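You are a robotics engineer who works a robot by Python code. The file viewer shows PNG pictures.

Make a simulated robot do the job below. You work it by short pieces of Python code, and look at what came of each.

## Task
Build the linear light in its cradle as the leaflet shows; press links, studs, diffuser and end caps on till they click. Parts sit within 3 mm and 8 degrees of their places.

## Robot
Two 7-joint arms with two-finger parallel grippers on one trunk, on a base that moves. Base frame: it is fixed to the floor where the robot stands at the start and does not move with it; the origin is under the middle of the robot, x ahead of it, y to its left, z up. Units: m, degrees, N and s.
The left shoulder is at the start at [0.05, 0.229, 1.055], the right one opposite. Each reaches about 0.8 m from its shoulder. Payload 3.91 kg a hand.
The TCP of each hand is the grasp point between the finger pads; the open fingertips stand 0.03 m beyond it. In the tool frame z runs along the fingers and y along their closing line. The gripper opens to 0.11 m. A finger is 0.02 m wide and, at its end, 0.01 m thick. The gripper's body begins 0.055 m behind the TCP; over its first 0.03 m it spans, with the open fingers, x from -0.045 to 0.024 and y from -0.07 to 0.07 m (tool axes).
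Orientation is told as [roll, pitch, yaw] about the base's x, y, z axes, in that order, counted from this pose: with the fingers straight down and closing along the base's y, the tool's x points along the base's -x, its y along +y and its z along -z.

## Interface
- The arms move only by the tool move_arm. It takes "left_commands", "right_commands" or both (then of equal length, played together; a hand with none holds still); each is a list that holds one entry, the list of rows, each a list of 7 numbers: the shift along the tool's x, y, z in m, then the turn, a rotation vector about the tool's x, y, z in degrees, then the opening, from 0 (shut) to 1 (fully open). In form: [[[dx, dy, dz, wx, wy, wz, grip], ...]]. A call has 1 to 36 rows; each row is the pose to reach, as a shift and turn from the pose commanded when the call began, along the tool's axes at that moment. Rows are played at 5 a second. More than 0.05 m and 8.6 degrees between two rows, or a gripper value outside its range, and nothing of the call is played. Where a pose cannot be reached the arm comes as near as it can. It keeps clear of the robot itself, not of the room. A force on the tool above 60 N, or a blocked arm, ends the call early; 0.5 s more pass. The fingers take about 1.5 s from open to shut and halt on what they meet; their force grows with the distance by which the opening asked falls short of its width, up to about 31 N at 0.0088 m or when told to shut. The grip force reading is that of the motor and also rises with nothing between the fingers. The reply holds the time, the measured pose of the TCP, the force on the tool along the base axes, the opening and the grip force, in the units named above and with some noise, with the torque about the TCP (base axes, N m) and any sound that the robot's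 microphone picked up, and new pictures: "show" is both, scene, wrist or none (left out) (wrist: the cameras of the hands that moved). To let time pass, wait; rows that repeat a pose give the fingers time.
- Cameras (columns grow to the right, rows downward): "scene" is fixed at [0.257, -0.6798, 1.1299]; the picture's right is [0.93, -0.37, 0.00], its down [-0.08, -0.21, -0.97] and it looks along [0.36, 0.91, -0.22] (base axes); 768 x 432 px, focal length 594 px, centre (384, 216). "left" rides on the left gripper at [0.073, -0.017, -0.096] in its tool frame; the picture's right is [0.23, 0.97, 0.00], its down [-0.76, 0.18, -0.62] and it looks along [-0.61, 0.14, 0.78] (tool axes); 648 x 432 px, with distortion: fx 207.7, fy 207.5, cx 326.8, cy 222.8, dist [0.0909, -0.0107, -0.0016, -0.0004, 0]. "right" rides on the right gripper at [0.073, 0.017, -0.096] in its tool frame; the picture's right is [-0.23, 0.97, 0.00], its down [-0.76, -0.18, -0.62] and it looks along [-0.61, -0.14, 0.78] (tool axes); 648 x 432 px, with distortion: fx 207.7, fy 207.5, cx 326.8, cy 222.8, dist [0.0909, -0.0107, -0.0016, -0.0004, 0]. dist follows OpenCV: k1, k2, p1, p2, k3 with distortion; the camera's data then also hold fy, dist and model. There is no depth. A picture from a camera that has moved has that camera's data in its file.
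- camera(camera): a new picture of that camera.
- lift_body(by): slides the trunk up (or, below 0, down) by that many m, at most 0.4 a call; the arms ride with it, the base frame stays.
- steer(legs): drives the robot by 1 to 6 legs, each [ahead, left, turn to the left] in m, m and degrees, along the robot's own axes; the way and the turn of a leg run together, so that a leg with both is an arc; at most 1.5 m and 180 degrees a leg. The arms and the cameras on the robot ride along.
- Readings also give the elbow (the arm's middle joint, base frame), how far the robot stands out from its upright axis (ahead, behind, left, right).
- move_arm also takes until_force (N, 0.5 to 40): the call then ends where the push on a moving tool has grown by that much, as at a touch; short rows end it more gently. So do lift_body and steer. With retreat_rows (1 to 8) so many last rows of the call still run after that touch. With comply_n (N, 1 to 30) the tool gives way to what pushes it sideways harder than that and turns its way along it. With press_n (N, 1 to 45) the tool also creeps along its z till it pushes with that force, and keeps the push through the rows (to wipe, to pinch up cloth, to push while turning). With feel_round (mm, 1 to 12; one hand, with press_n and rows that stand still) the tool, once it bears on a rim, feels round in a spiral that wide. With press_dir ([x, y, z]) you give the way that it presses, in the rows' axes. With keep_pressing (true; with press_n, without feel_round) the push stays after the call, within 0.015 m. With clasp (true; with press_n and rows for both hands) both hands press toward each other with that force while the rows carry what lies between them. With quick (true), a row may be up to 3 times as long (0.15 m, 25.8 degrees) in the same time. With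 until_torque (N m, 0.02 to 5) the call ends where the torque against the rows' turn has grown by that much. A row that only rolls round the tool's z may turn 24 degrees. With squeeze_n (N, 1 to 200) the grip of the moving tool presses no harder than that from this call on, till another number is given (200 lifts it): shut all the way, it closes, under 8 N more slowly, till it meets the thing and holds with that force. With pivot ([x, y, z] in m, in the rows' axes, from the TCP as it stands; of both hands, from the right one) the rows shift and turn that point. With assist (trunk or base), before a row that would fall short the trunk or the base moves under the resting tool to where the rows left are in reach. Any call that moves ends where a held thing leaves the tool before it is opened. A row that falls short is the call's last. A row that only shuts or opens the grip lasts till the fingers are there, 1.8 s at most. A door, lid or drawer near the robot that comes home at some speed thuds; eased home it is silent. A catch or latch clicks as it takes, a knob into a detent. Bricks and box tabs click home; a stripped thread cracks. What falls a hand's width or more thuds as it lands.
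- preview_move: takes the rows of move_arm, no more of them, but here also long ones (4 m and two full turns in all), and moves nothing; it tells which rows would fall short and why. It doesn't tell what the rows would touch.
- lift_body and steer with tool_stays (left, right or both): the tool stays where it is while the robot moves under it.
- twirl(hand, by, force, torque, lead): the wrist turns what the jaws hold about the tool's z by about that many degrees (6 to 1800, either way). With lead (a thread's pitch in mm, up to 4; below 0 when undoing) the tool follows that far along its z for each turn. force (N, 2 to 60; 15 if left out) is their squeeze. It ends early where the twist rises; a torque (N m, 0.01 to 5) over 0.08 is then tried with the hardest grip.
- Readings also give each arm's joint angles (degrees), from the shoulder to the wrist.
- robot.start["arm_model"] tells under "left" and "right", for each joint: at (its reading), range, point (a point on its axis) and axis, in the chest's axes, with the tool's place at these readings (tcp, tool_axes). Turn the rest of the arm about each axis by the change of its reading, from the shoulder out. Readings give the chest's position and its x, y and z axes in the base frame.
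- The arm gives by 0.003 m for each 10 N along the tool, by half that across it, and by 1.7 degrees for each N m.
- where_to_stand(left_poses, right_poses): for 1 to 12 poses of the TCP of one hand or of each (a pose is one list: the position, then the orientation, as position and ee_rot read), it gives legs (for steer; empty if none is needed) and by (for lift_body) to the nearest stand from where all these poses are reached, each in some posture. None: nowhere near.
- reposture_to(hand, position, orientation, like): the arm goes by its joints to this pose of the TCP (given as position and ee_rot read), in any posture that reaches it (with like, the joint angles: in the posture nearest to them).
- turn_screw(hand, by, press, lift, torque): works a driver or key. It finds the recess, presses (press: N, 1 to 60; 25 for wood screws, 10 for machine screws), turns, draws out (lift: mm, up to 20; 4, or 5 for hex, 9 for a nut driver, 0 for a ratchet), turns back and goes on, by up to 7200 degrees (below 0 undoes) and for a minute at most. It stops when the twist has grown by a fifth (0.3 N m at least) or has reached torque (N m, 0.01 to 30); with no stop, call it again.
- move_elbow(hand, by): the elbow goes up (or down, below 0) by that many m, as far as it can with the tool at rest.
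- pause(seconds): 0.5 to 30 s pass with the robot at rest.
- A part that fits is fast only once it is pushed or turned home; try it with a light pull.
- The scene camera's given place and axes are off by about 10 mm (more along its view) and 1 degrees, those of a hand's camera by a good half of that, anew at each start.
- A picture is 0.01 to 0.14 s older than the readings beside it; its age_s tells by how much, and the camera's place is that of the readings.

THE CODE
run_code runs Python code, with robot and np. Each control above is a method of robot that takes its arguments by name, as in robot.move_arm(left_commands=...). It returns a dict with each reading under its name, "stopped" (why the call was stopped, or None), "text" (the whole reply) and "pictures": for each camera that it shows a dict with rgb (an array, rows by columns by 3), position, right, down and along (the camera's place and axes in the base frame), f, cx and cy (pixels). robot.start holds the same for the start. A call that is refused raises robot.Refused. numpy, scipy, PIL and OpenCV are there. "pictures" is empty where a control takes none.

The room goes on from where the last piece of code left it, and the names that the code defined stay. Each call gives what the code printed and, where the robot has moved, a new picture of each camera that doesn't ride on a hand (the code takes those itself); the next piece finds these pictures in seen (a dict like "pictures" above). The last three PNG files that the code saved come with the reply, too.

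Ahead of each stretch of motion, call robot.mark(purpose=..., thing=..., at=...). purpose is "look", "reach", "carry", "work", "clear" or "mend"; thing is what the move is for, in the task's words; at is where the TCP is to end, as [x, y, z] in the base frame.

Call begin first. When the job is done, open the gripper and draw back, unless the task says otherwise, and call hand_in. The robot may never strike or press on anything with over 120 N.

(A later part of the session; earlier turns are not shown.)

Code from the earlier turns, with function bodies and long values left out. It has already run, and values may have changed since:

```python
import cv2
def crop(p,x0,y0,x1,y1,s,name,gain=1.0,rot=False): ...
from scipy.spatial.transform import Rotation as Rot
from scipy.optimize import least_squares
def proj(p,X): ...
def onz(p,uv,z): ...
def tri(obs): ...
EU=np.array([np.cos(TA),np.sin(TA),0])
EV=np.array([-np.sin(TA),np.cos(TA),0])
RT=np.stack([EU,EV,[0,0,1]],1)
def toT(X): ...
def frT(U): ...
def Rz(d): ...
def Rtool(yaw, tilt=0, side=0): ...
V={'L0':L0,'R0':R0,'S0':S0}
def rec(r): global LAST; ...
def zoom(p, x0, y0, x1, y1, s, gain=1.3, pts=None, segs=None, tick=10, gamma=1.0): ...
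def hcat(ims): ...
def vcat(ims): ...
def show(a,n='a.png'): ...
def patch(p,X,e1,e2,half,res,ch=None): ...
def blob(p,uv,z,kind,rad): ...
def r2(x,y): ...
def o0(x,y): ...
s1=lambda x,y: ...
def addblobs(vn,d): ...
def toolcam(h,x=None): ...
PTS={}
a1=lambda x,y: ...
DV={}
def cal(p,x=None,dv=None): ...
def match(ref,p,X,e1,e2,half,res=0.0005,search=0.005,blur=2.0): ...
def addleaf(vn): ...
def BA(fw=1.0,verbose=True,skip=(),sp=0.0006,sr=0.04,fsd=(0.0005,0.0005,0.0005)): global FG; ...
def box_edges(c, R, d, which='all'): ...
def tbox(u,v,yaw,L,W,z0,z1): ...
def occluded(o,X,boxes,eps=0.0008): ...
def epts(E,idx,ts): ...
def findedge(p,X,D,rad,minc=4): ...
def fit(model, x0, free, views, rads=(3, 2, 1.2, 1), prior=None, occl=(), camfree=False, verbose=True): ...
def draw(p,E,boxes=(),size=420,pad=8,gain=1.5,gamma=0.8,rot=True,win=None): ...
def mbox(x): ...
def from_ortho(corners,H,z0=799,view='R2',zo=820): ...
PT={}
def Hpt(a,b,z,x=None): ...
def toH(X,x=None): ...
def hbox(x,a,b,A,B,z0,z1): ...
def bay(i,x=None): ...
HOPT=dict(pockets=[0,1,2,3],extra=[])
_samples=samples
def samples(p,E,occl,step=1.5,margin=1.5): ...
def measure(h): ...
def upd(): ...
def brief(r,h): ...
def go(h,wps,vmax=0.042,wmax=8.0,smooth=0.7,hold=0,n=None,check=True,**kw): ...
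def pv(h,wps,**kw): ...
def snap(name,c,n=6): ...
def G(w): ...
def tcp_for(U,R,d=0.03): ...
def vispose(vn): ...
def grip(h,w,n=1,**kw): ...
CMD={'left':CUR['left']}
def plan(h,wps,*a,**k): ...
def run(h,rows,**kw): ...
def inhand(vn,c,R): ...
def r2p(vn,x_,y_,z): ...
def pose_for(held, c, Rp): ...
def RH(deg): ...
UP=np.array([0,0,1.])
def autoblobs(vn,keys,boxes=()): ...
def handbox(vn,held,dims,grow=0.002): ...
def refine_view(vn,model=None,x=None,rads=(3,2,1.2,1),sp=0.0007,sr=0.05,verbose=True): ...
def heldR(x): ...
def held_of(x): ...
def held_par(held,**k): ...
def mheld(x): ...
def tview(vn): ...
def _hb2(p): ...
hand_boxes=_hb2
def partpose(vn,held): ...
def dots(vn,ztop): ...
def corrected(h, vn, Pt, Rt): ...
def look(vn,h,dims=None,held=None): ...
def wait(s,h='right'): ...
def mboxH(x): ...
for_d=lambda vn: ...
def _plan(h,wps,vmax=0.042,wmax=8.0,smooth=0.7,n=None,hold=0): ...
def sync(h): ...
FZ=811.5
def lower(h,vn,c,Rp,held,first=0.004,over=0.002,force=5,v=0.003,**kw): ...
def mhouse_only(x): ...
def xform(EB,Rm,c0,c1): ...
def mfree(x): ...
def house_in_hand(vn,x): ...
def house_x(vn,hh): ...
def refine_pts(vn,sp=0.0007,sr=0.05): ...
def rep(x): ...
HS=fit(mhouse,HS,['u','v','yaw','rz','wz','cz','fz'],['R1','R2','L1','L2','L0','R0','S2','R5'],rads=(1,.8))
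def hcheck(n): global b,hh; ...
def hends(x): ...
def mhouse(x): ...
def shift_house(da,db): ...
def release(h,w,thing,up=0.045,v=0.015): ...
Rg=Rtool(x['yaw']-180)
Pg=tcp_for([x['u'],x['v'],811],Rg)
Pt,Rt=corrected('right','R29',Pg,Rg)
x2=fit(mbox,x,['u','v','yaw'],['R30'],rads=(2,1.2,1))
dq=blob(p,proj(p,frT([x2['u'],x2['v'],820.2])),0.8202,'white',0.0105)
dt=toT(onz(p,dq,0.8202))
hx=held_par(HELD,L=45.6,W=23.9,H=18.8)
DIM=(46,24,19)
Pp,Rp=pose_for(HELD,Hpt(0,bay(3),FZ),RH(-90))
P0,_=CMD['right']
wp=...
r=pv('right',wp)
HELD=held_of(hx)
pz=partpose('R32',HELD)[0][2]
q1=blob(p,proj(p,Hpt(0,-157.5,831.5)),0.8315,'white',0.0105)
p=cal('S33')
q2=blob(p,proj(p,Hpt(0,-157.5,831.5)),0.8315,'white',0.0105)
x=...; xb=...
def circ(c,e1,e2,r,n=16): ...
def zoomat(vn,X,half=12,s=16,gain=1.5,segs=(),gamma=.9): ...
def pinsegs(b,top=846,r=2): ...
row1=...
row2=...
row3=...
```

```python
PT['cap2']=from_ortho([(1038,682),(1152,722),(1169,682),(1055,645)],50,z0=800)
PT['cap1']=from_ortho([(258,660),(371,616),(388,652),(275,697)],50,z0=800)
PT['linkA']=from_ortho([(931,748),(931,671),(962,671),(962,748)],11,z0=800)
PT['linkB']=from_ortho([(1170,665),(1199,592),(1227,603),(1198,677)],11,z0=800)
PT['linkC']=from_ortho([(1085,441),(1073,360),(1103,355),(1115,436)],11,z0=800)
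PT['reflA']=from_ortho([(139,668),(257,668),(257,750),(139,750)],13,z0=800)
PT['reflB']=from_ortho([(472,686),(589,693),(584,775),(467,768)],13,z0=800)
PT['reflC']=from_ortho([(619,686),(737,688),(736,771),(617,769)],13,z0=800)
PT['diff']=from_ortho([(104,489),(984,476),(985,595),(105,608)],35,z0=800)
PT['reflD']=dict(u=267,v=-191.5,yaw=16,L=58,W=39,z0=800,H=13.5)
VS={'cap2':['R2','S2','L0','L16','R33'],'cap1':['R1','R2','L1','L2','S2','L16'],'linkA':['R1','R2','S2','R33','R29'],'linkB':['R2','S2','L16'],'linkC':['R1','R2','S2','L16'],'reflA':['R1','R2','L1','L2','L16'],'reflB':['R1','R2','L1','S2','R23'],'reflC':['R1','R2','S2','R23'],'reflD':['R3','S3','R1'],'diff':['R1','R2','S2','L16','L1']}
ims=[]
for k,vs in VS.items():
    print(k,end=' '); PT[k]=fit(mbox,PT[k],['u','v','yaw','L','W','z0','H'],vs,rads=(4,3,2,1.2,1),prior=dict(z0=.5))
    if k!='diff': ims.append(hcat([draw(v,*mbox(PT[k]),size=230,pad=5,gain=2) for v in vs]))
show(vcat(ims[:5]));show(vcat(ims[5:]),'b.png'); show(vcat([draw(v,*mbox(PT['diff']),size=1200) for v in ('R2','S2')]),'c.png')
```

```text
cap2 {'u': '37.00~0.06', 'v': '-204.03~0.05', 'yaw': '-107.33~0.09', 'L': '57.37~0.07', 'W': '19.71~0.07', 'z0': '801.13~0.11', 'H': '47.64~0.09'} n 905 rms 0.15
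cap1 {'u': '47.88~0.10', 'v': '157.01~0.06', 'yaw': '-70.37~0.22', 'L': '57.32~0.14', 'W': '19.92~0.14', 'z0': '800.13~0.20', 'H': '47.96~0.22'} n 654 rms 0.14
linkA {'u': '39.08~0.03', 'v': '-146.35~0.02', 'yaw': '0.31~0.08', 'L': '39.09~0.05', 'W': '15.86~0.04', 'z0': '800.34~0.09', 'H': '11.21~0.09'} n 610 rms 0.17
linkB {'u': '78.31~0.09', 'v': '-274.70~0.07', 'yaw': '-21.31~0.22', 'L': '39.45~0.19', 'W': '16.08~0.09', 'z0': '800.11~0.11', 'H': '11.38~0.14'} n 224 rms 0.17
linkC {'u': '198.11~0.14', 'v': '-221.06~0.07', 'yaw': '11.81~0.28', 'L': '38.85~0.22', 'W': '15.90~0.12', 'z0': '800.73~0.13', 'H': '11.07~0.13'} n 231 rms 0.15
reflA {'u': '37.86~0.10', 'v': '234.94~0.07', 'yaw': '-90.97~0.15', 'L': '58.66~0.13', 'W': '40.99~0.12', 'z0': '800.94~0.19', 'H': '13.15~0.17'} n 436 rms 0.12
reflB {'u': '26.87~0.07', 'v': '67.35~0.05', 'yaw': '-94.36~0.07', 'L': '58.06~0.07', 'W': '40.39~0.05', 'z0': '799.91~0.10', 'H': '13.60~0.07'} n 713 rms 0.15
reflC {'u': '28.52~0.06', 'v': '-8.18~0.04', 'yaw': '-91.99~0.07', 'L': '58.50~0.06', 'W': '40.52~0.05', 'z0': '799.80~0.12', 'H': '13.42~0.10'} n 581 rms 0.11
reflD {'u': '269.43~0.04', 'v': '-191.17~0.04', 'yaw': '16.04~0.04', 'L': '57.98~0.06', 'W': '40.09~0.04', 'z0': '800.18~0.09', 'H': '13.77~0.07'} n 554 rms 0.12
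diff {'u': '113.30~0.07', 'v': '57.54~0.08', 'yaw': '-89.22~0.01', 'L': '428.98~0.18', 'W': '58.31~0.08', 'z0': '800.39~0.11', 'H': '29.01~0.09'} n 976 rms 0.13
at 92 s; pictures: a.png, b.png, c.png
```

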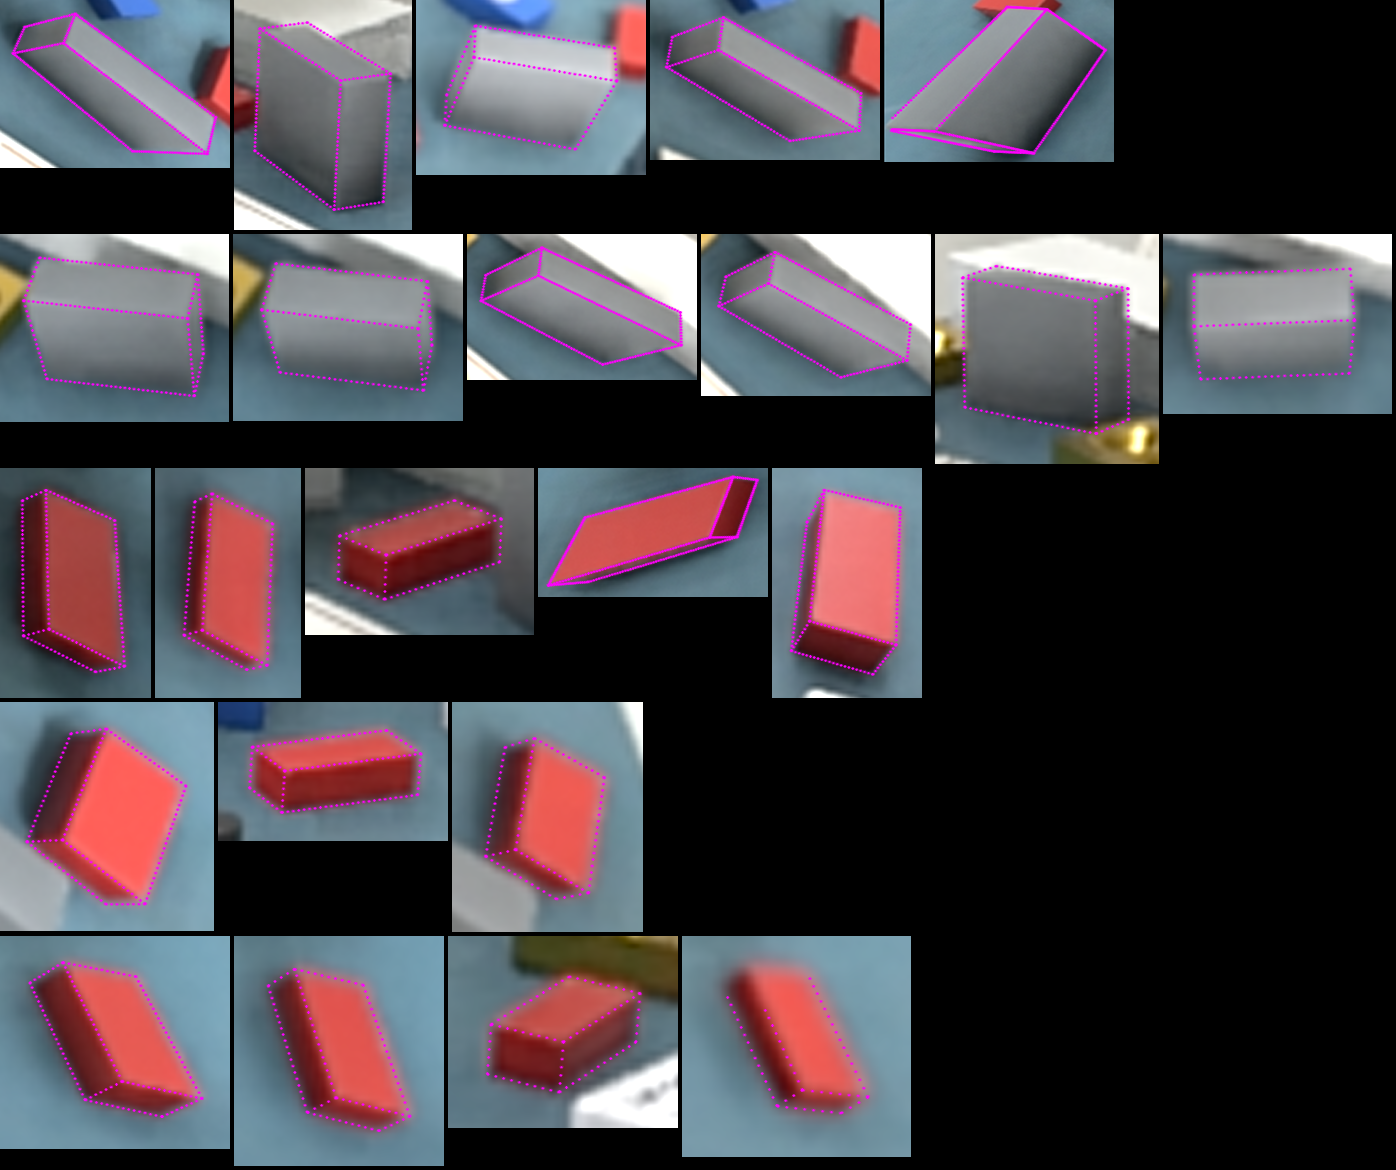

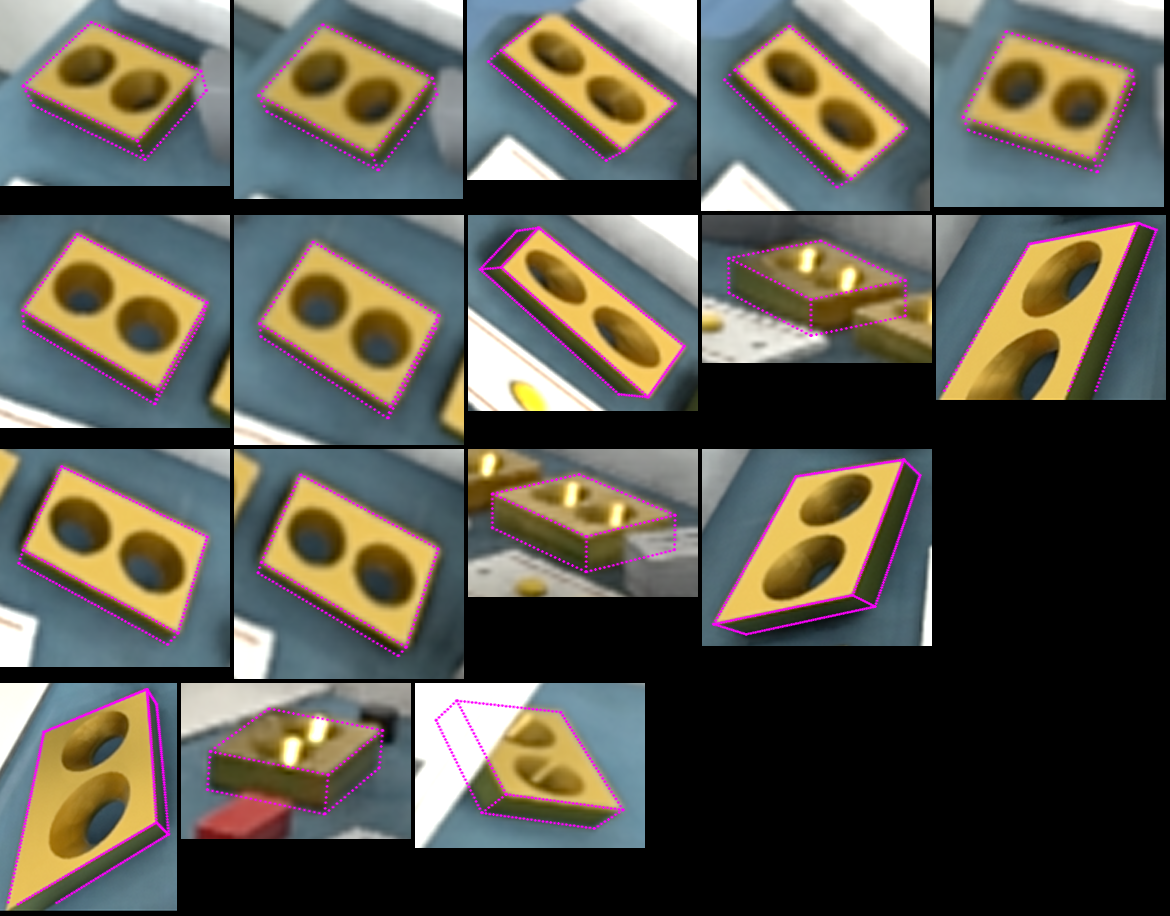

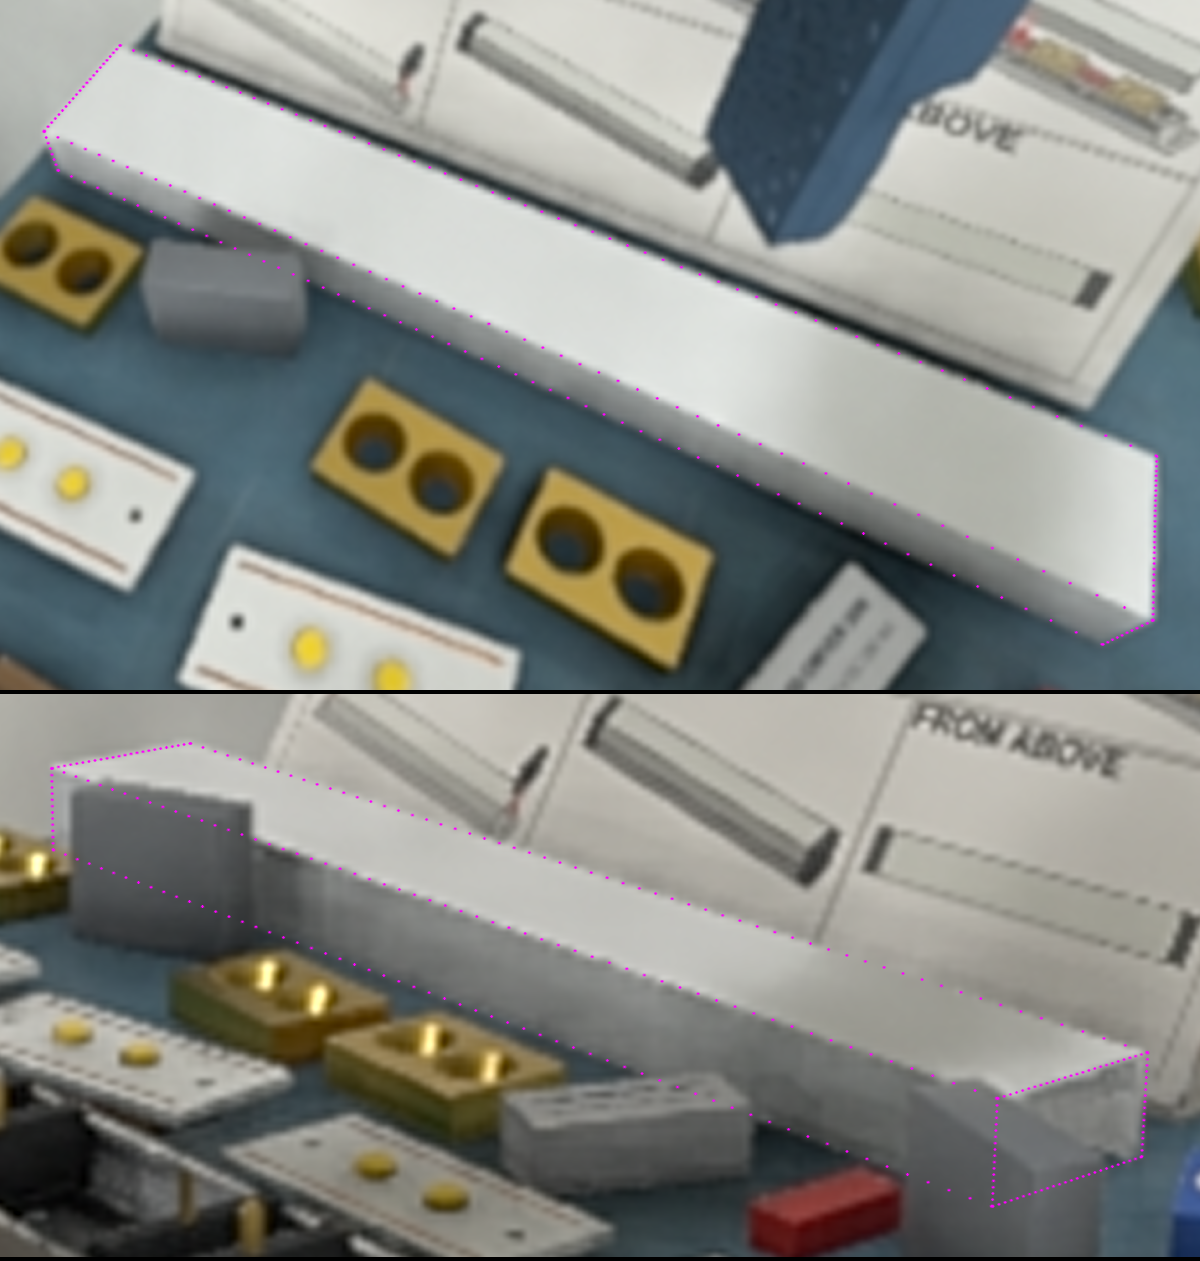

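```python
def prep(p,E):
    out=[]
    for e in E:
        if len(e)>4 and e[4]=='cyl':   # (A,B,radius,side)
            ax=(e[1]-e[0]); ax=ax/np.linalg.norm(ax); d=p['position']-(e[0]+e[1])/2; d=d-ax*(d@ax); D=np.linalg.norm(d); d/=D; s=np.cross(ax,d)*e[3]; k=min(e[2]/D,1)
            o=e[2]*(s*np.sqrt(1-k*k)+d*k); out.append((e[0]+o,e[1]+o,None,None))
        else: out.append(e)
    return out
def samples(p,E,occl,step=1.5,margin=1.5):
    E=prep(p,E); E2=[]; pt=[]
    for k,e in enumerate(E):
        if len(e)==5:
            vd=p['position']-(e[0]+e[1])/2
            if e[4]=='sil' and (e[2]@vd)*(e[3]@vd)<=0: E2.append(e[:4]); continue
            if e[4]=='pt' and (e[2] is None or max(e[2]@vd,e[3]@vd)>0.1*np.linalg.norm(vd)): pt.append(k)
            E2.append((e[0],e[0]+1e-7,None,None))
        else: E2.append(e[:4])
    idx,ts=_samples(p,E2,occl,step,margin)
    if pt:
        X=np.array([(E[k][0]+E[k][1])/2 for k in pt]); q=proj(p,X); dn=X-p['position']; H,W=p['rgb'].shape[:2]
        ok=((dn@p['along'])>0.4*np.linalg.norm(dn,axis=1))&(q[:,0]>4)&(q[:,1]>4)&(q[:,0]<W-5)&(q[:,1]<H-5)&~occluded(p['position'],X,list(occl)+hand_boxes(p))
        idx=np.r_[idx,np.array(pt)[ok]].astype(int); ts=np.r_[ts,[.5]*ok.sum()]
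    return idx,ts
def circ_edges(c,e1,e2,r,n=16,nrm=None,out=None):
    E=[]
    for t in np.arange(n)*2*np.pi/n:
        d=np.cos(t)*e1+np.sin(t)*e2; tg=-np.sin(t)*e1+np.cos(t)*e2; m=c+r*d
        E.append((m-tg*1e-4,m+tg*1e-4,nrm,(d if out else nrm),'pt'))
    return E
def fit(model,x0,free,views,rads=(3,2,1.2,1),prior=None,occl=(),verbose=True):
    x=dict(x0); ps=[cal(v) if isinstance(v,str) else v for v in views]
    for rad in rads:
        E,Bx=model(x); M=[]
        for p in ps:
            idx,ts=samples(p,E,list(Bx)+list(occl))
            if len(idx)==0: continue
            X,D=epts(prep(p,E),idx,ts); q,n,w=findedge(p,X,D,rad); M.append((p,idx,ts,q,n,w))
        def res(y):
            xx=dict(x); xx.update(zip(free,y)); E,_=model(xx); out=[]
            for p,idx,ts,q,n,w in M: out.append(w*((proj(p,epts(prep(p,E),idx,ts)[0])-q)*n).sum(1))
            out=np.concatenate(out); c=0.25*rad; out=np.sign(out)*c*np.sqrt(np.log1p((out/c)**2))/0.3
            return np.r_[out,[(xx[k]-x0[k])/(prior or {}).get(k,10) for k in free]]
        s=least_squares(res,[x[k] for k in free],x_scale=1.0,max_nfev=20); x.update(zip(free,[float(v) for v in s.x]))
    sd=np.sqrt(np.diag(np.linalg.inv(s.jac.T@s.jac)))
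    if verbose: print({k:f'{x[k]:.2f}~{e:.2f}' for k,e in zip(free,sd)},'n',len(s.fun),'rms',round(float(np.sqrt((s.fun**2).mean()))*.3,2))
    return x
def refine_view(vn,model=None,x=None,rads=(3,2,1.2,1),sp=0.001,sr=0.06,verbose=True):
    model=model or mhouse; E,B=model(x or HS); dv=DV.get(vn,np.zeros(6)).copy()
    for rad in rads:
        p=cal(vn,dv=dv); idx,ts=samples(p,E,B); X,D=epts(prep(p,E),idx,ts); q,n,w=findedge(p,X,D,rad)
        cnt=np.bincount(idx)[idx]; w=w*np.sqrt(np.minimum(1,8/cnt))
        def res(y):
            e=w*((proj(cal(vn,dv=y*1e-3),X)-q)*n).sum(1); c=0.3*rad
            return np.r_[np.sign(e)*c*np.sqrt(np.log1p((e/c)**2))/0.25,y*1e-3/np.r_[[sp]*3,[np.radians(sr)]*3]]
        s=least_squares(res,dv*1e3); dv=s.x*1e-3
    DV[vn]=dv; sd=np.sqrt(np.diag(np.linalg.inv(s.jac.T@s.jac)))
    if verbose: print(vn,'dv mm',(dv[:3]@RT*1e3).round(2),'deg',np.degrees(dv[3:]@RT).round(3),'sd',sd[:3].round(2),'n',len(idx))
def draw(p,E,boxes=(),size=420,pad=8,gain=1.5,gamma=0.8,rot=True,win=None):
    if isinstance(p,str): p=cal(p)
    idx,ts=samples(p,E,boxes,step=1.0,margin=0.1)
    if len(idx)==0: return np.zeros((10,10,3),np.uint8)
    q=proj(p,epts(prep(p,E),idx,ts)[0]); lo=np.floor(q.min(0)-pad);hi=np.ceil(q.max(0)+pad)
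    if win is not None: lo=np.array(win[:2]);hi=np.array(win[2:])
    s=size/(hi-lo).max(); a=zoom(p,lo[0],lo[1],hi[0],hi[1],s,gain,tick=0,gamma=gamma)
    for k in q: cv2.circle(a,(int((k[0]-lo[0])*s*16),int((k[1]-lo[1])*s*16)),12,(255,0,255),-1,cv2.LINE_AA,4)
    return a[::-1,::-1] if rot and p['cam']!='scene' else a
PINB=[bay(i)+s*40 for i in range(4) for s in (1,-1)]
def mpins(x,which=range(8),z0=834.5):
    E=[]
    for i in which:
        A=Hpt(x.get('pa',0),PINB[i]+x.get('pb',0),z0,x);B=Hpt(x.get('pa',0),PINB[i]+x.get('pb',0),842.5,x)
        E+=[(A,B,x.get('pr',2.1)/1000,s,'cyl') for s in (1,-1)]
    return E,[]
for v in ('R26','R27','R31','R32'): fit(lambda x:(mpins(x)[0],mhouse(HS)[1]),dict(HS,pa=0,pr=2.1),['pa','pr'],[v],rads=(1.2,1))
def board_geom(c,R,x):
    # c: bottom centre
    b=(c+R[:,2]*x['H']/2000,R,np.array([x['L'],x['W'],x['H']])/1000); E=box_edges(*b,which='top'); top=c+R[:,2]*x['H']/1000
    for s in (1,-1):
        E+=circ_edges(top+R[:,0]*s*.04,R[:,0],R[:,1],x['hr']/1000,20,R[:,2])
        E+=circ_edges(top+R[:,0]*s*.014+R[:,2]*x['lh']/1000,R[:,0],R[:,1],x['lr']/1000,24,R[:,2])
        for d in (-1,1):
            m=top+R[:,1]*s*(x['cy']+d*x['cw']/2)/1000; E.append((m-R[:,0]*.044,m+R[:,0]*.044,R[:,2],R[:,2]))
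    return E,[b]
def mboard(x): return board_geom(frT([x['u'],x['v'],x['z0']]),Rz(17+x['yaw']),x)
def mboardT(x): return board_geom(*held_of(x),x)
BD=dict(L=102,W=44,H=3.8,hr=2.65,lh=2.2,lr=5.8,cy=17.6,cw=1.6)
x=fit(mboard,dict(PT['b1'],**BD,)|dict(z0=807.5),['u','v','yaw','L','W','z0','hr','lh','lr','cy','cw'],['R17','R18','R22','R23','R5'],rads=(2,1.2,.8))
show(hcat([draw('R23',*mboard(x),size=900),draw('R17',*mboard(x),size=900)]))
```

```text
{'pa': '-0.06~0.10', 'pr': '1.99~0.10'} n 18 rms 0.18
{'pa': '0.02~0.08', 'pr': '2.18~0.08'} n 14 rms 0.11
{'pa': '0.03~0.10', 'pr': '2.09~0.09'} n 12 rms 0.14
{'pa': '-0.22~0.11', 'pr': '1.92~0.10'} n 14 rms 0.13
{'u': '-40.92~0.02', 'v': '55.57~0.02', 'yaw': '-81.37~0.01', 'L': '102.22~0.04', 'W': '43.81~0.03', 'z0': '807.48~0.05', 'hr': '2.52~0.02', 'lh': '2.48~0.04', 'lr': '5.82~0.02', 'cy': '17.05~0.01', 'cw': '1.78~0.01'} n 2397 rms 0.16
at 92 s; pictures: a.png
```

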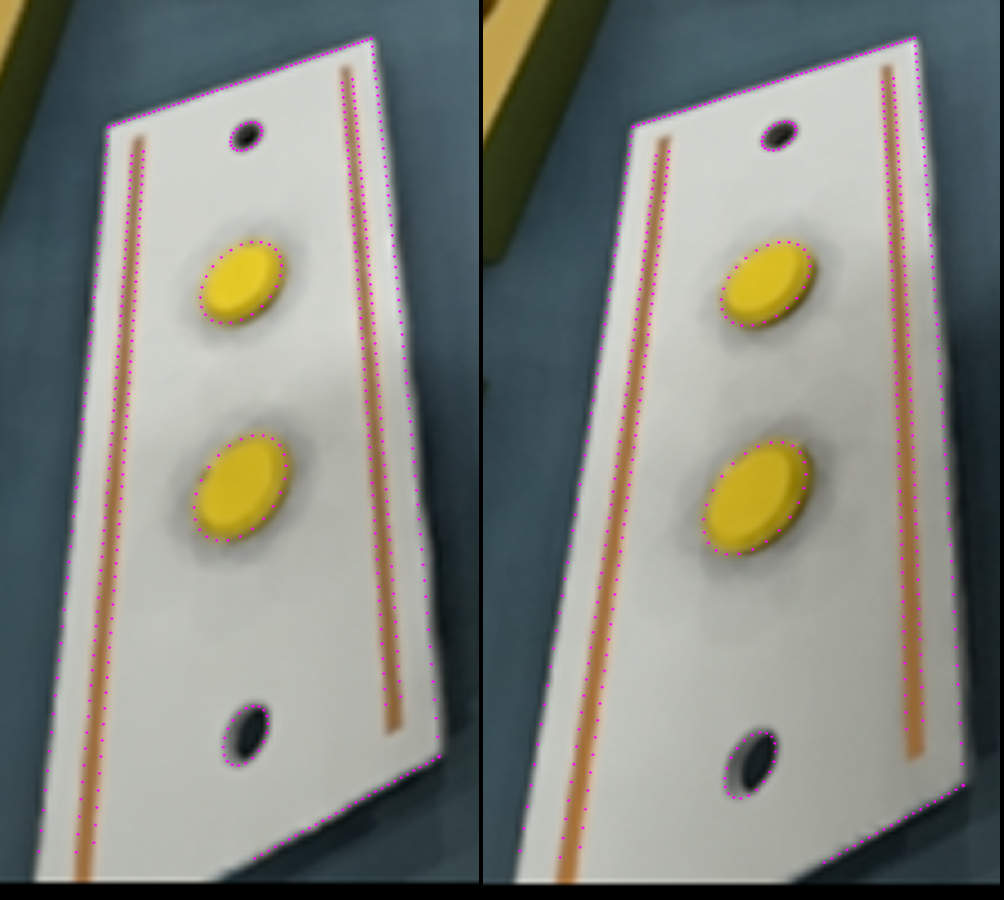

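```python
BD.update(L=102.1,W=44,hr=2.55,cy=17.05,cw=1.75,lh=2.5)
def board_geom(c,R,x):
    b=(c+R[:,2]*x['H']/2000,R,np.array([x['L'],x['W'],x['H']])/1000); E=box_edges(*b,which='top'); top=c+R[:,2]*x['H']/1000
    for s in (1,-1):
        E+=circ_edges(top+R[:,0]*s*.04,R[:,0],R[:,1],x['hr']/1000,24,R[:,2])
        for d in (-1,1):
            m=top+R[:,1]*s*(x['cy']+d*x['cw']/2)/1000; E.append((m-R[:,0]*.044,m+R[:,0]*.044,R[:,2],R[:,2]))
    return E,[b]
_mh2=mhouse
HOPT['pins']=list(range(8)); HOPT['pinz']=834.5
def mhouse(x):
    E,B=_mh2(x); return E+mpins(x,HOPT['pins'],HOPT['pinz'])[0],B
for i in range(4): PT['b%d'%i].update(BD); PT['b%d'%i]['z0']=807.4
def approach(h,wp,Pg,Rg,thing,**k):
    r=pv(h,wp+[(Pg,Rg,None)],**k); assert 'every row' in r['text']
    robot.mark(purpose='reach',thing=thing,at=list(Pg)); return go(h,wp,**k)
CMD['right']=vispose('R33')
x=PT['b3']; Rg=Rtool(x['yaw']); Pg=tcp_for([x['u'],x['v'],805.9],Rg)
wp=[(Pg+UP*.052-EU*.012,Rg,G(58),0.03),(Pg+UP*.02,Rg,G(58),0.008)]
approach('right',wp,Pg,Rg,'LED board')
snap('R34','right'); x=fit(mboard,x,['u','v','yaw','z0'],['R34'],rads=(4,3,2,1.2,.8))
show(draw('R34',*mboard(x),size=900,pad=45))
```

```text
10 every row is in reach
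t=94.1 stop=None right T=[ -36.2 -209.1  855.5] rpy=[  0.21  -0.13 -93.58] F=[-0.2, 0.9, 0.1] tq=[-0.01, 0.01, 0.0] open=0.0579 gf=0.0 q=[74.9, 48.7, -92.0, 110.1, -104.2, 81.1, -20.4]
   | right joints allow a turn about the tool's z of: [190.0, -150.0]
   err vs cmd mm [-0.3  0.2 -0.4] deg [-0.14 -0.2  -0.01]
{'u': '-36.49~0.02', 'v': '-209.66~0.03', 'yaw': '-93.49~0.03', 'z0': '807.69~0.07'} n 496 rms 0.16
at 94 s; pictures: scene, a.png
```

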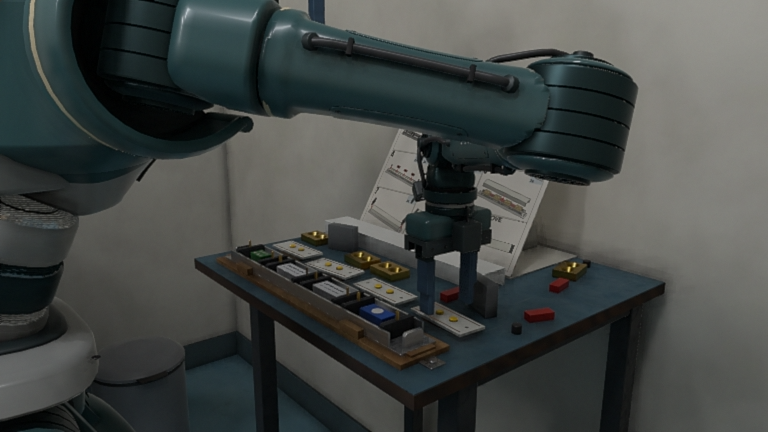

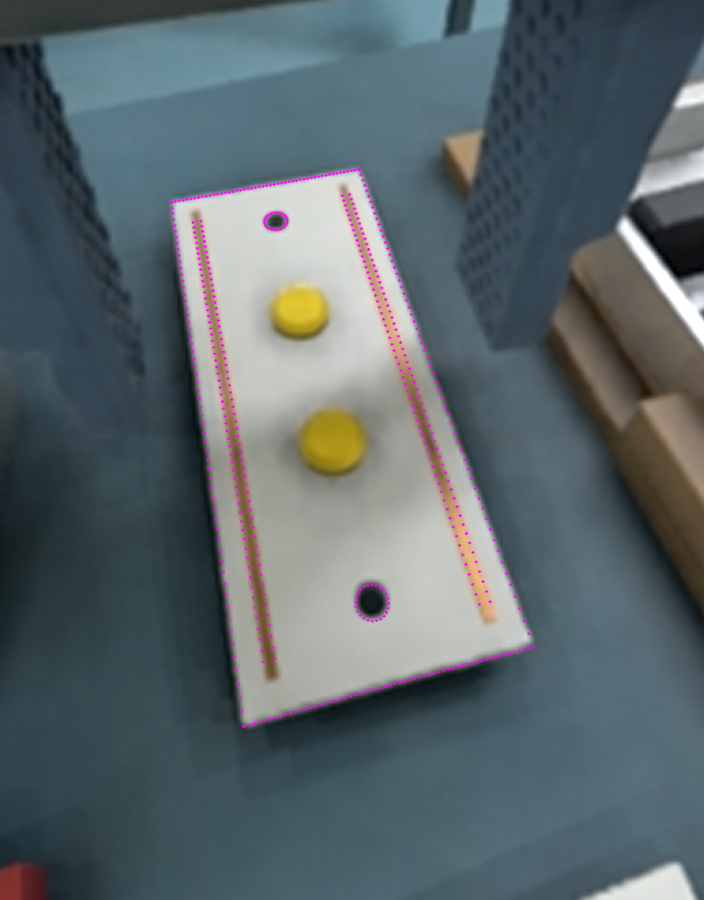

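```python
def pick_board(h,vn,x,n2):
    global HELD,hx,DIM
    flip=0 if h=='right' else 180
    Rg=Rtool(x['yaw']+flip); Pg=tcp_for([x['u'],x['v'],x['z0']-1.5],Rg)
    Pt,Rt=corrected(h,vn,Pg,Rg)
    go(h,[(Pt,Rt,G(54))],vmax=0.007)
    grip(h,0,squeeze_n=22)
    snap(n2,h); x2=fit(mboard,x,['u','v','yaw','z0'],[n2],rads=(3,2,1.2,.8))
    HELD=inhand(n2,frT([x2['u'],x2['v'],x2['z0']]),Rz(17+x2['yaw']+flip)); hx=held_par(HELD,**BD); print({k:round(hx[k],2) for k in ('x','y','z','rx','ry','rz')})
    DIM=(102,44,4); assert abs(LAST[h+'_opening']-0.0428)<0.0015
    P,R=vispose(n2); CMD[h]=(P+UP*(807.4-x2['z0'])/1000,R)
RZ=833.4
def carry_board(h,i,vn):
    global HELD,hx
    Pp,Rp=pose_for(HELD,Hpt(0,bay(i),RZ),RH(-90 if h=='right' else 90)); P0,_=CMD[h]
    wp=[(P0+UP*.055,None,None,0.025),(Pp+UP*.036,Rp,None,0.03),(Pp+UP*.0165,Rp,None,0.004)]
    r=pv(h,wp); assert 'every row' in r['text']
    robot.mark(purpose='carry',thing='LED board',at=list(Pp))
    go(h,wp); return board_look(h,vn)
def board_look(h,vn):
    global HELD,hx
    snap(vn,h)
    hx=fit(mboardT,hx,['x','y','z','rz','ry'],[tview(vn)],rads=(2,1.2,.8),prior=dict(ry=.5)); HELD=held_of(hx)
    V[vn]['occl']=[handbox(vn,HELD,DIM)]; refine_view(vn)
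    P,R=vispose(vn); c=P+R@HELD[0]; Rp=R@HELD[1]; H2=np.array([toH(c+Rp[:,0]*s*.04) for s in (-1,1)]); print('holes',H2.round(2).tolist(),'rot',partpose(vn,HELD)[1].round(2)); return H2
pick_board('right','R34',x,'R35')
carry_board('right',3,'R36'); snap('S36','scene')
show(hcat([draw('R36',*mhouse(HS),size=900,win=(200,0,480,290)),draw(tview('R36'),*mboardT(hx),size=900,pad=15)])); show(zoom(V['S36'],320,250,460,370,8,2,gamma=.8),'b.png')
```

```text
t=95.4 stop=None right T=[ -37.  -211.1  834. ] rpy=[ -0.24   0.22 -93.61] F=[-0.7, 0.1, -0.2] tq=[0.0, 0.02, 0.02] open=0.0542 gf=0.1 q=[72.7, 48.4, -92.9, 108.4, -105.8, 78.7, -21.2]
   | right joints allow a turn about the tool's z of: [200.0, -150.0]
   err vs cmd mm [-1.1 -1.4 -2.5] deg [ 0.14  0.02 -0.12]
t=96.4 stop=None right T=[ -37.  -211.2  833.9] rpy=[ -0.23   0.23 -93.61] F=[0.1, 0.4, -0.4] tq=[-0.02, 0.02, 0.03] open=0.0432 gf=19.0 q=[72.7, 48.4, -92.9, 108.4, -105.8, 78.7, -21.2]
   | left_mean force: [0.04, -0.14, 0.11]
   | right_mean force: [0.04, -0.34, 0.0]
   | right joints allow a turn about the tool's z of: [200.0, -150.0]
   err vs cmd mm [-1.2 -1.5 -2.5] deg [ 0.14  0.   -0.12]
{'u': '-36.40~0.01', 'v': '-209.79~0.02', 'yaw': '-93.52~0.03', 'z0': '807.32~0.05'} n 478 rms 0.14
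{'x': np.float64(1.34), 'y': np.float64(0.1), 'z': np.float64(26.88), 'rx': np.float64(-0.19), 'ry': np.float64(-0.29), 'rz': np.float64(-0.09)}
12 every row is in reach
t=99.1 stop=None right T=[-125.8 -173.   878.1] rpy=[ -0.22   0.13 -89.19] F=[-0.3, -0.2, -0.9] tq=[0.03, -0.03, 0.0] open=0.0432 gf=19.7 q=[75.8, 48.3, -93.1, 128.7, -105.7, 85.3, -6.1]
   | right joints allow a turn about the tool's z of: [180.0, -170.0]
   err vs cmd mm [0.3 2.4 1.3] deg [-0.16  0.03  0.15]
{'x': '1.27~0.03', 'y': '0.08~0.01', 'z': '27.12~0.07', 'rz': '-0.11~0.03', 'ry': '-0.50~0.07'} n 509 rms 0.14
R36 dv mm [ 0.19  0.18 -1.15] deg [ 0.013 -0.02  -0.   ] sd [0.15 0.14 0.19] n 175
holes [[0.03, -115.82, 849.75], [0.27, -195.82, 850.24]] rot [  0.03  -0.35 -89.83]
at 99 s; pictures: scene, a.png, b.png
```

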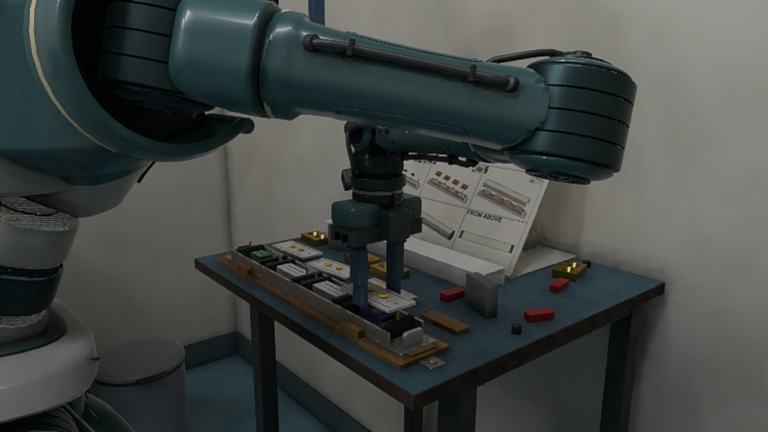

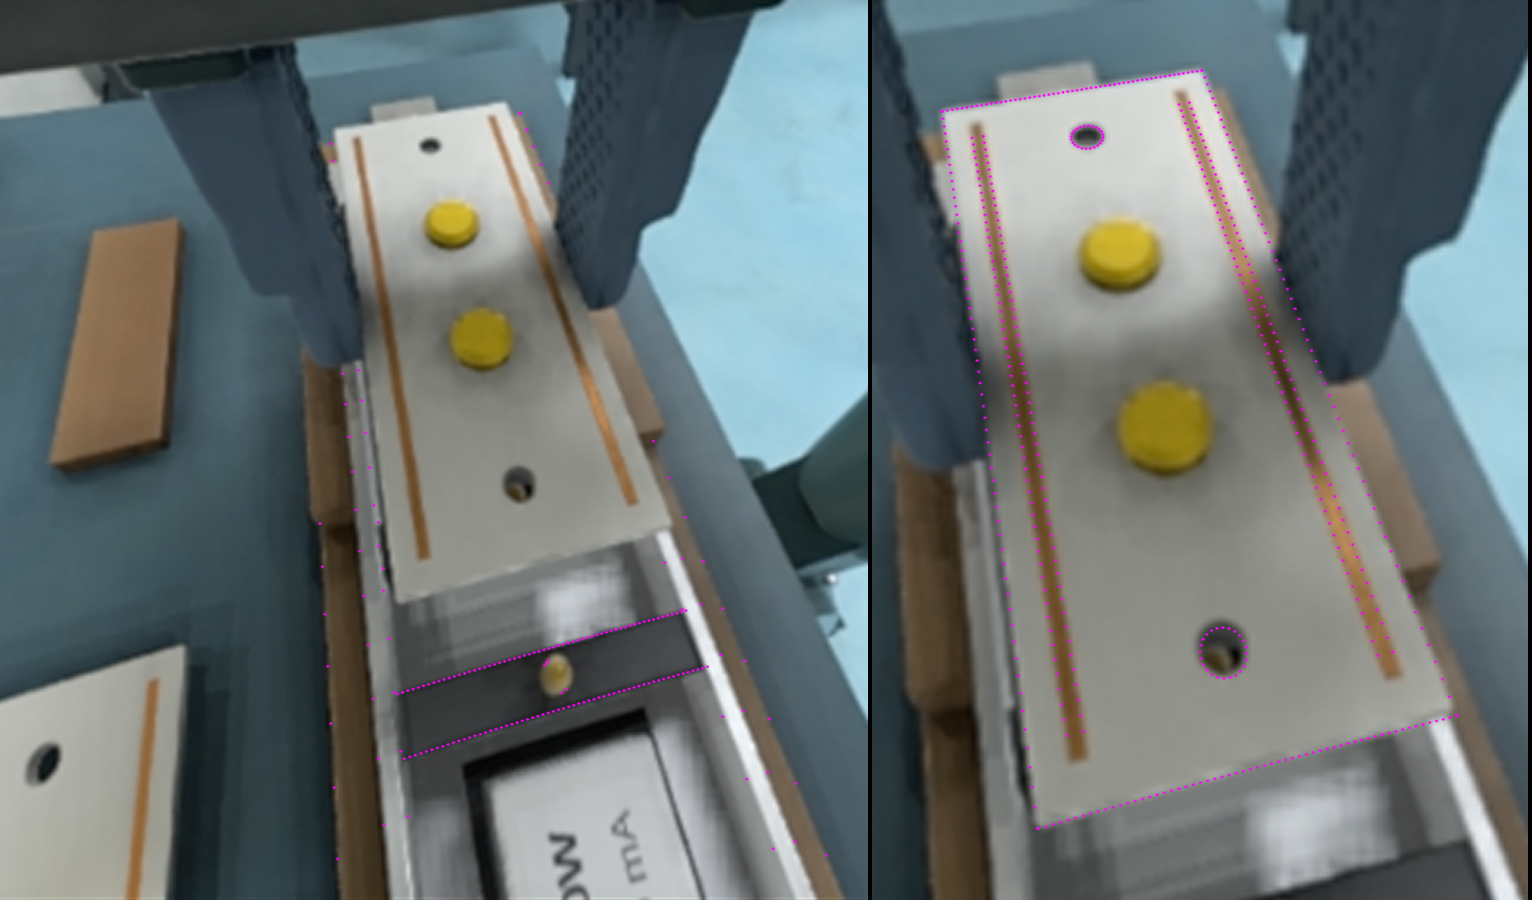

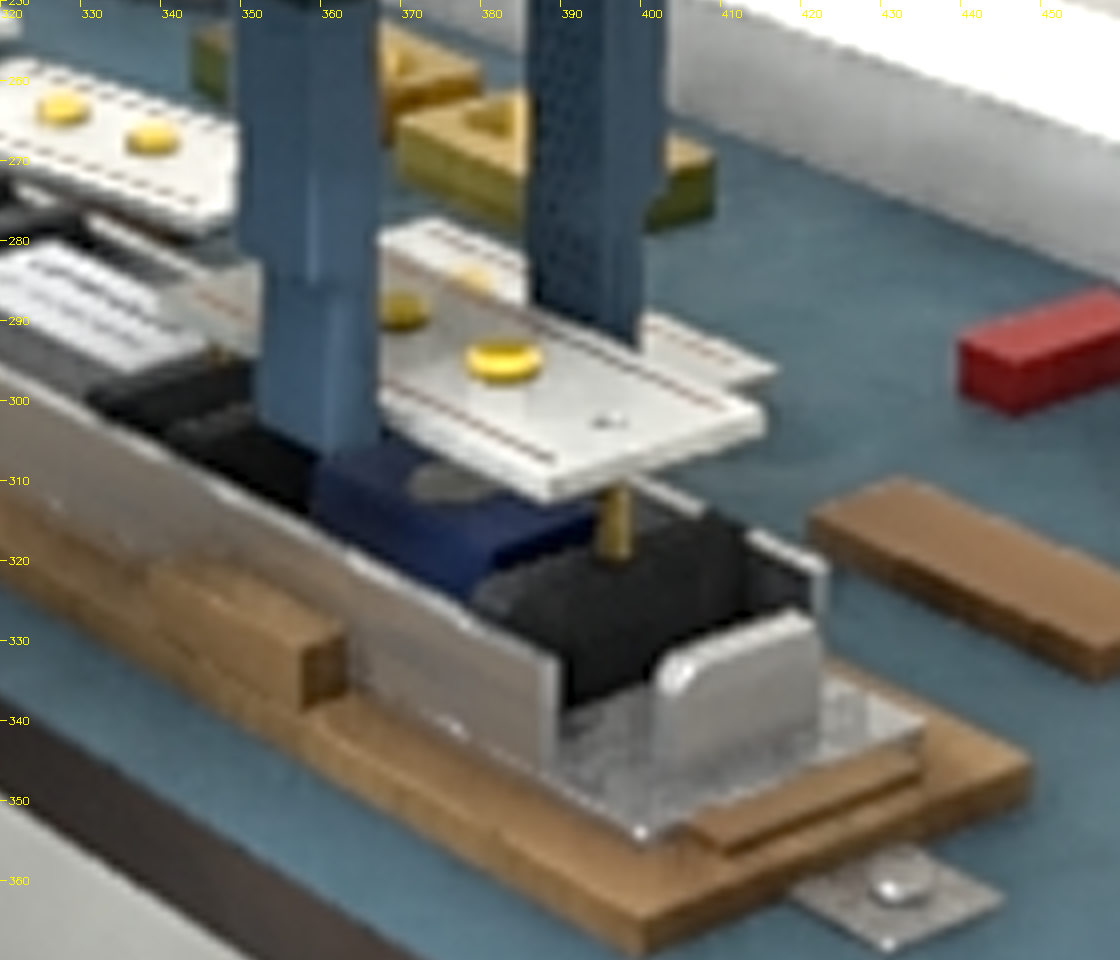

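```python
def nudge(h,vn,c,Rp,held,gain=1.0,v=0.001,rot=True):
    Pw,Rw=pose_for(held,c,Rp); P,R=vispose(vn); Pc,Rc=CMD[h]
    dR=Rot.from_matrix(Rw@R.T).as_rotvec()*(gain if rot else 0); dR=Rot.from_rotvec(dR).as_matrix()
    cur=P+R@held[0]; d=c-cur; d[:2]*=gain
    Rn=dR@Rc; Pn=Pc+d+(Rc@held[0]-Rn@held[0]); return Pn,Rn
Pn,Rn=nudge('right','R36',Hpt(0,bay(3),847.3),RH(-90),HELD,0.8)
go('right',[(Pn,Rn,None)],vmax=0.001)
H2=board_look('right','R37')
show(draw(tview('R37'),*mboardT(hx),size=900,pad=15))
```

```text
t=100.4 stop=None right T=[-126.9 -173.7  875.2] rpy=[ -0.26   0.13 -89.21] F=[0.0, 1.1, -0.3] tq=[0.01, -0.02, 0.02] open=0.0432 gf=19.6 q=[75.5, 48.5, -93.3, 128.7, -106.1, 85.0, -6.2]
   | right joints allow a turn about the tool's z of: [180.0, -170.0]
   err vs cmd mm [-0.7  3.1  1.2] deg [-0.44  0.04  0.26]
{'x': '1.28~0.03', 'y': '0.10~0.02', 'z': '27.07~0.07', 'rz': '-0.09~0.03', 'ry': '-0.44~0.08'} n 509 rms 0.15
R37 dv mm [-0.12  0.42 -1.15] deg [ 0.005 -0.026  0.003] sd [0.15 0.13 0.18] n 178
holes [[-0.54, -116.74, 847.36], [-0.37, -196.74, 847.76]] rot [ -0.02  -0.29 -89.88]
at 100 s; pictures: scene, a.png
```

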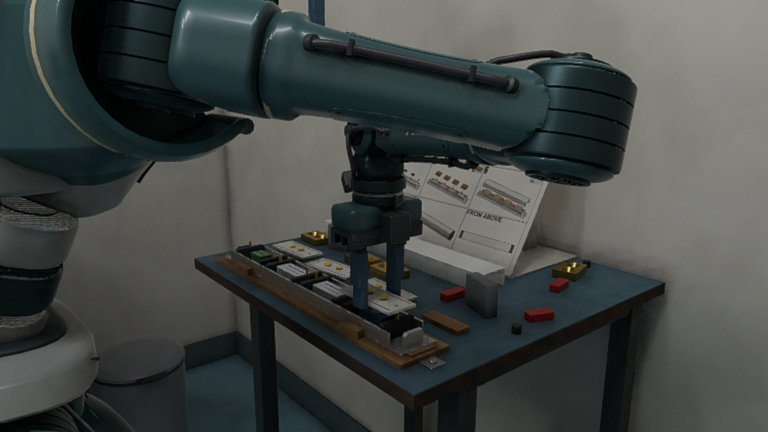

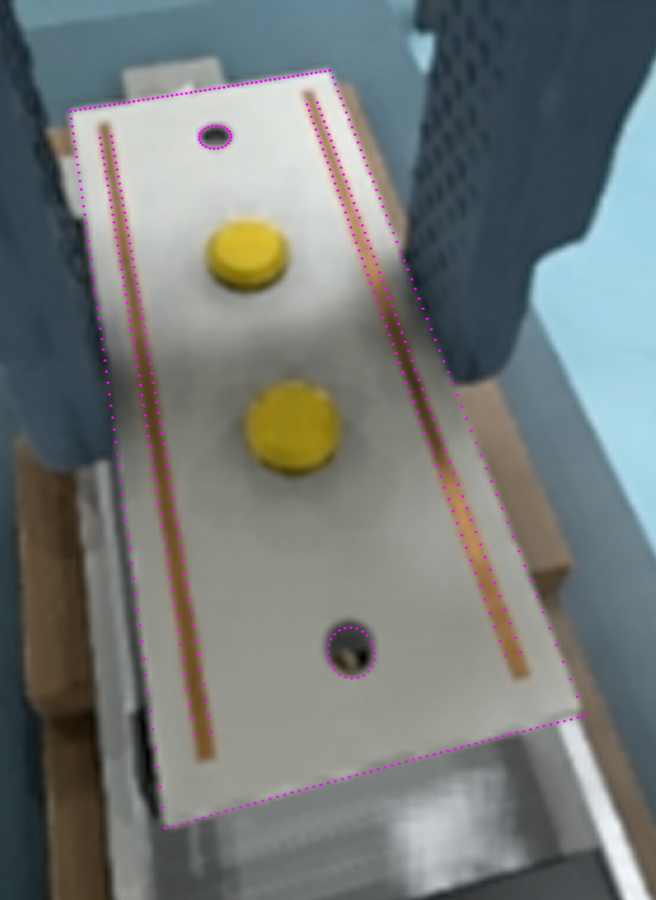

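```python
def insert(h,vn,c,Rp,held,gain=0.8,first=0.002,over=0.002,force=7,v=0.0025,**kw):
    Pn,Rn=nudge(h,vn,c,Rp,held,gain); mid=Pn.copy(); mid[2]=CMD[h][0][2]-first
    return go(h,[(mid,Rn,None,0.001),(Pn-UP*over,Rn,None,v)],smooth=0.3,until_force=force,**kw)
insert('right','R37',Hpt(-0.15,bay(3),RZ),RH(-90),HELD,0.9)
H2=board_look('right','R38')
show(hcat([draw('R38',*mhouse(HS),size=900,win=(200,0,480,290))]))
```

```text
t=102.6 stop=None right T=[-126.2 -174.1  859.8] rpy=[  0.03   0.46 -89.25] F=[0.0, -0.2, 5.0] tq=[0.1, 0.1, -0.03] open=0.0432 gf=19.2 q=[73.7, 48.6, -94.4, 127.8, -108.7, 83.3, -6.7]
   | right joints allow a turn about the tool's z of: [180.0, -170.0]
   err vs cmd mm [-0.3  3.6  1.9] deg [-0.37 -0.24  0.33]
{'x': '1.25~0.04', 'y': '0.10~0.01', 'z': '26.91~0.07', 'rz': '-0.10~0.03', 'ry': '-0.57~0.08'} n 509 rms 0.14
R38 dv mm [0.31 0.46 0.76] deg [-0.1   -0.001  0.048] sd [0.13 0.12 0.12] n 232
holes [[0.21, -115.71, 834.31], [0.43, -195.71, 834.56]] rot [  0.28  -0.18 -89.84]
at 103 s; pictures: scene, a.png
```

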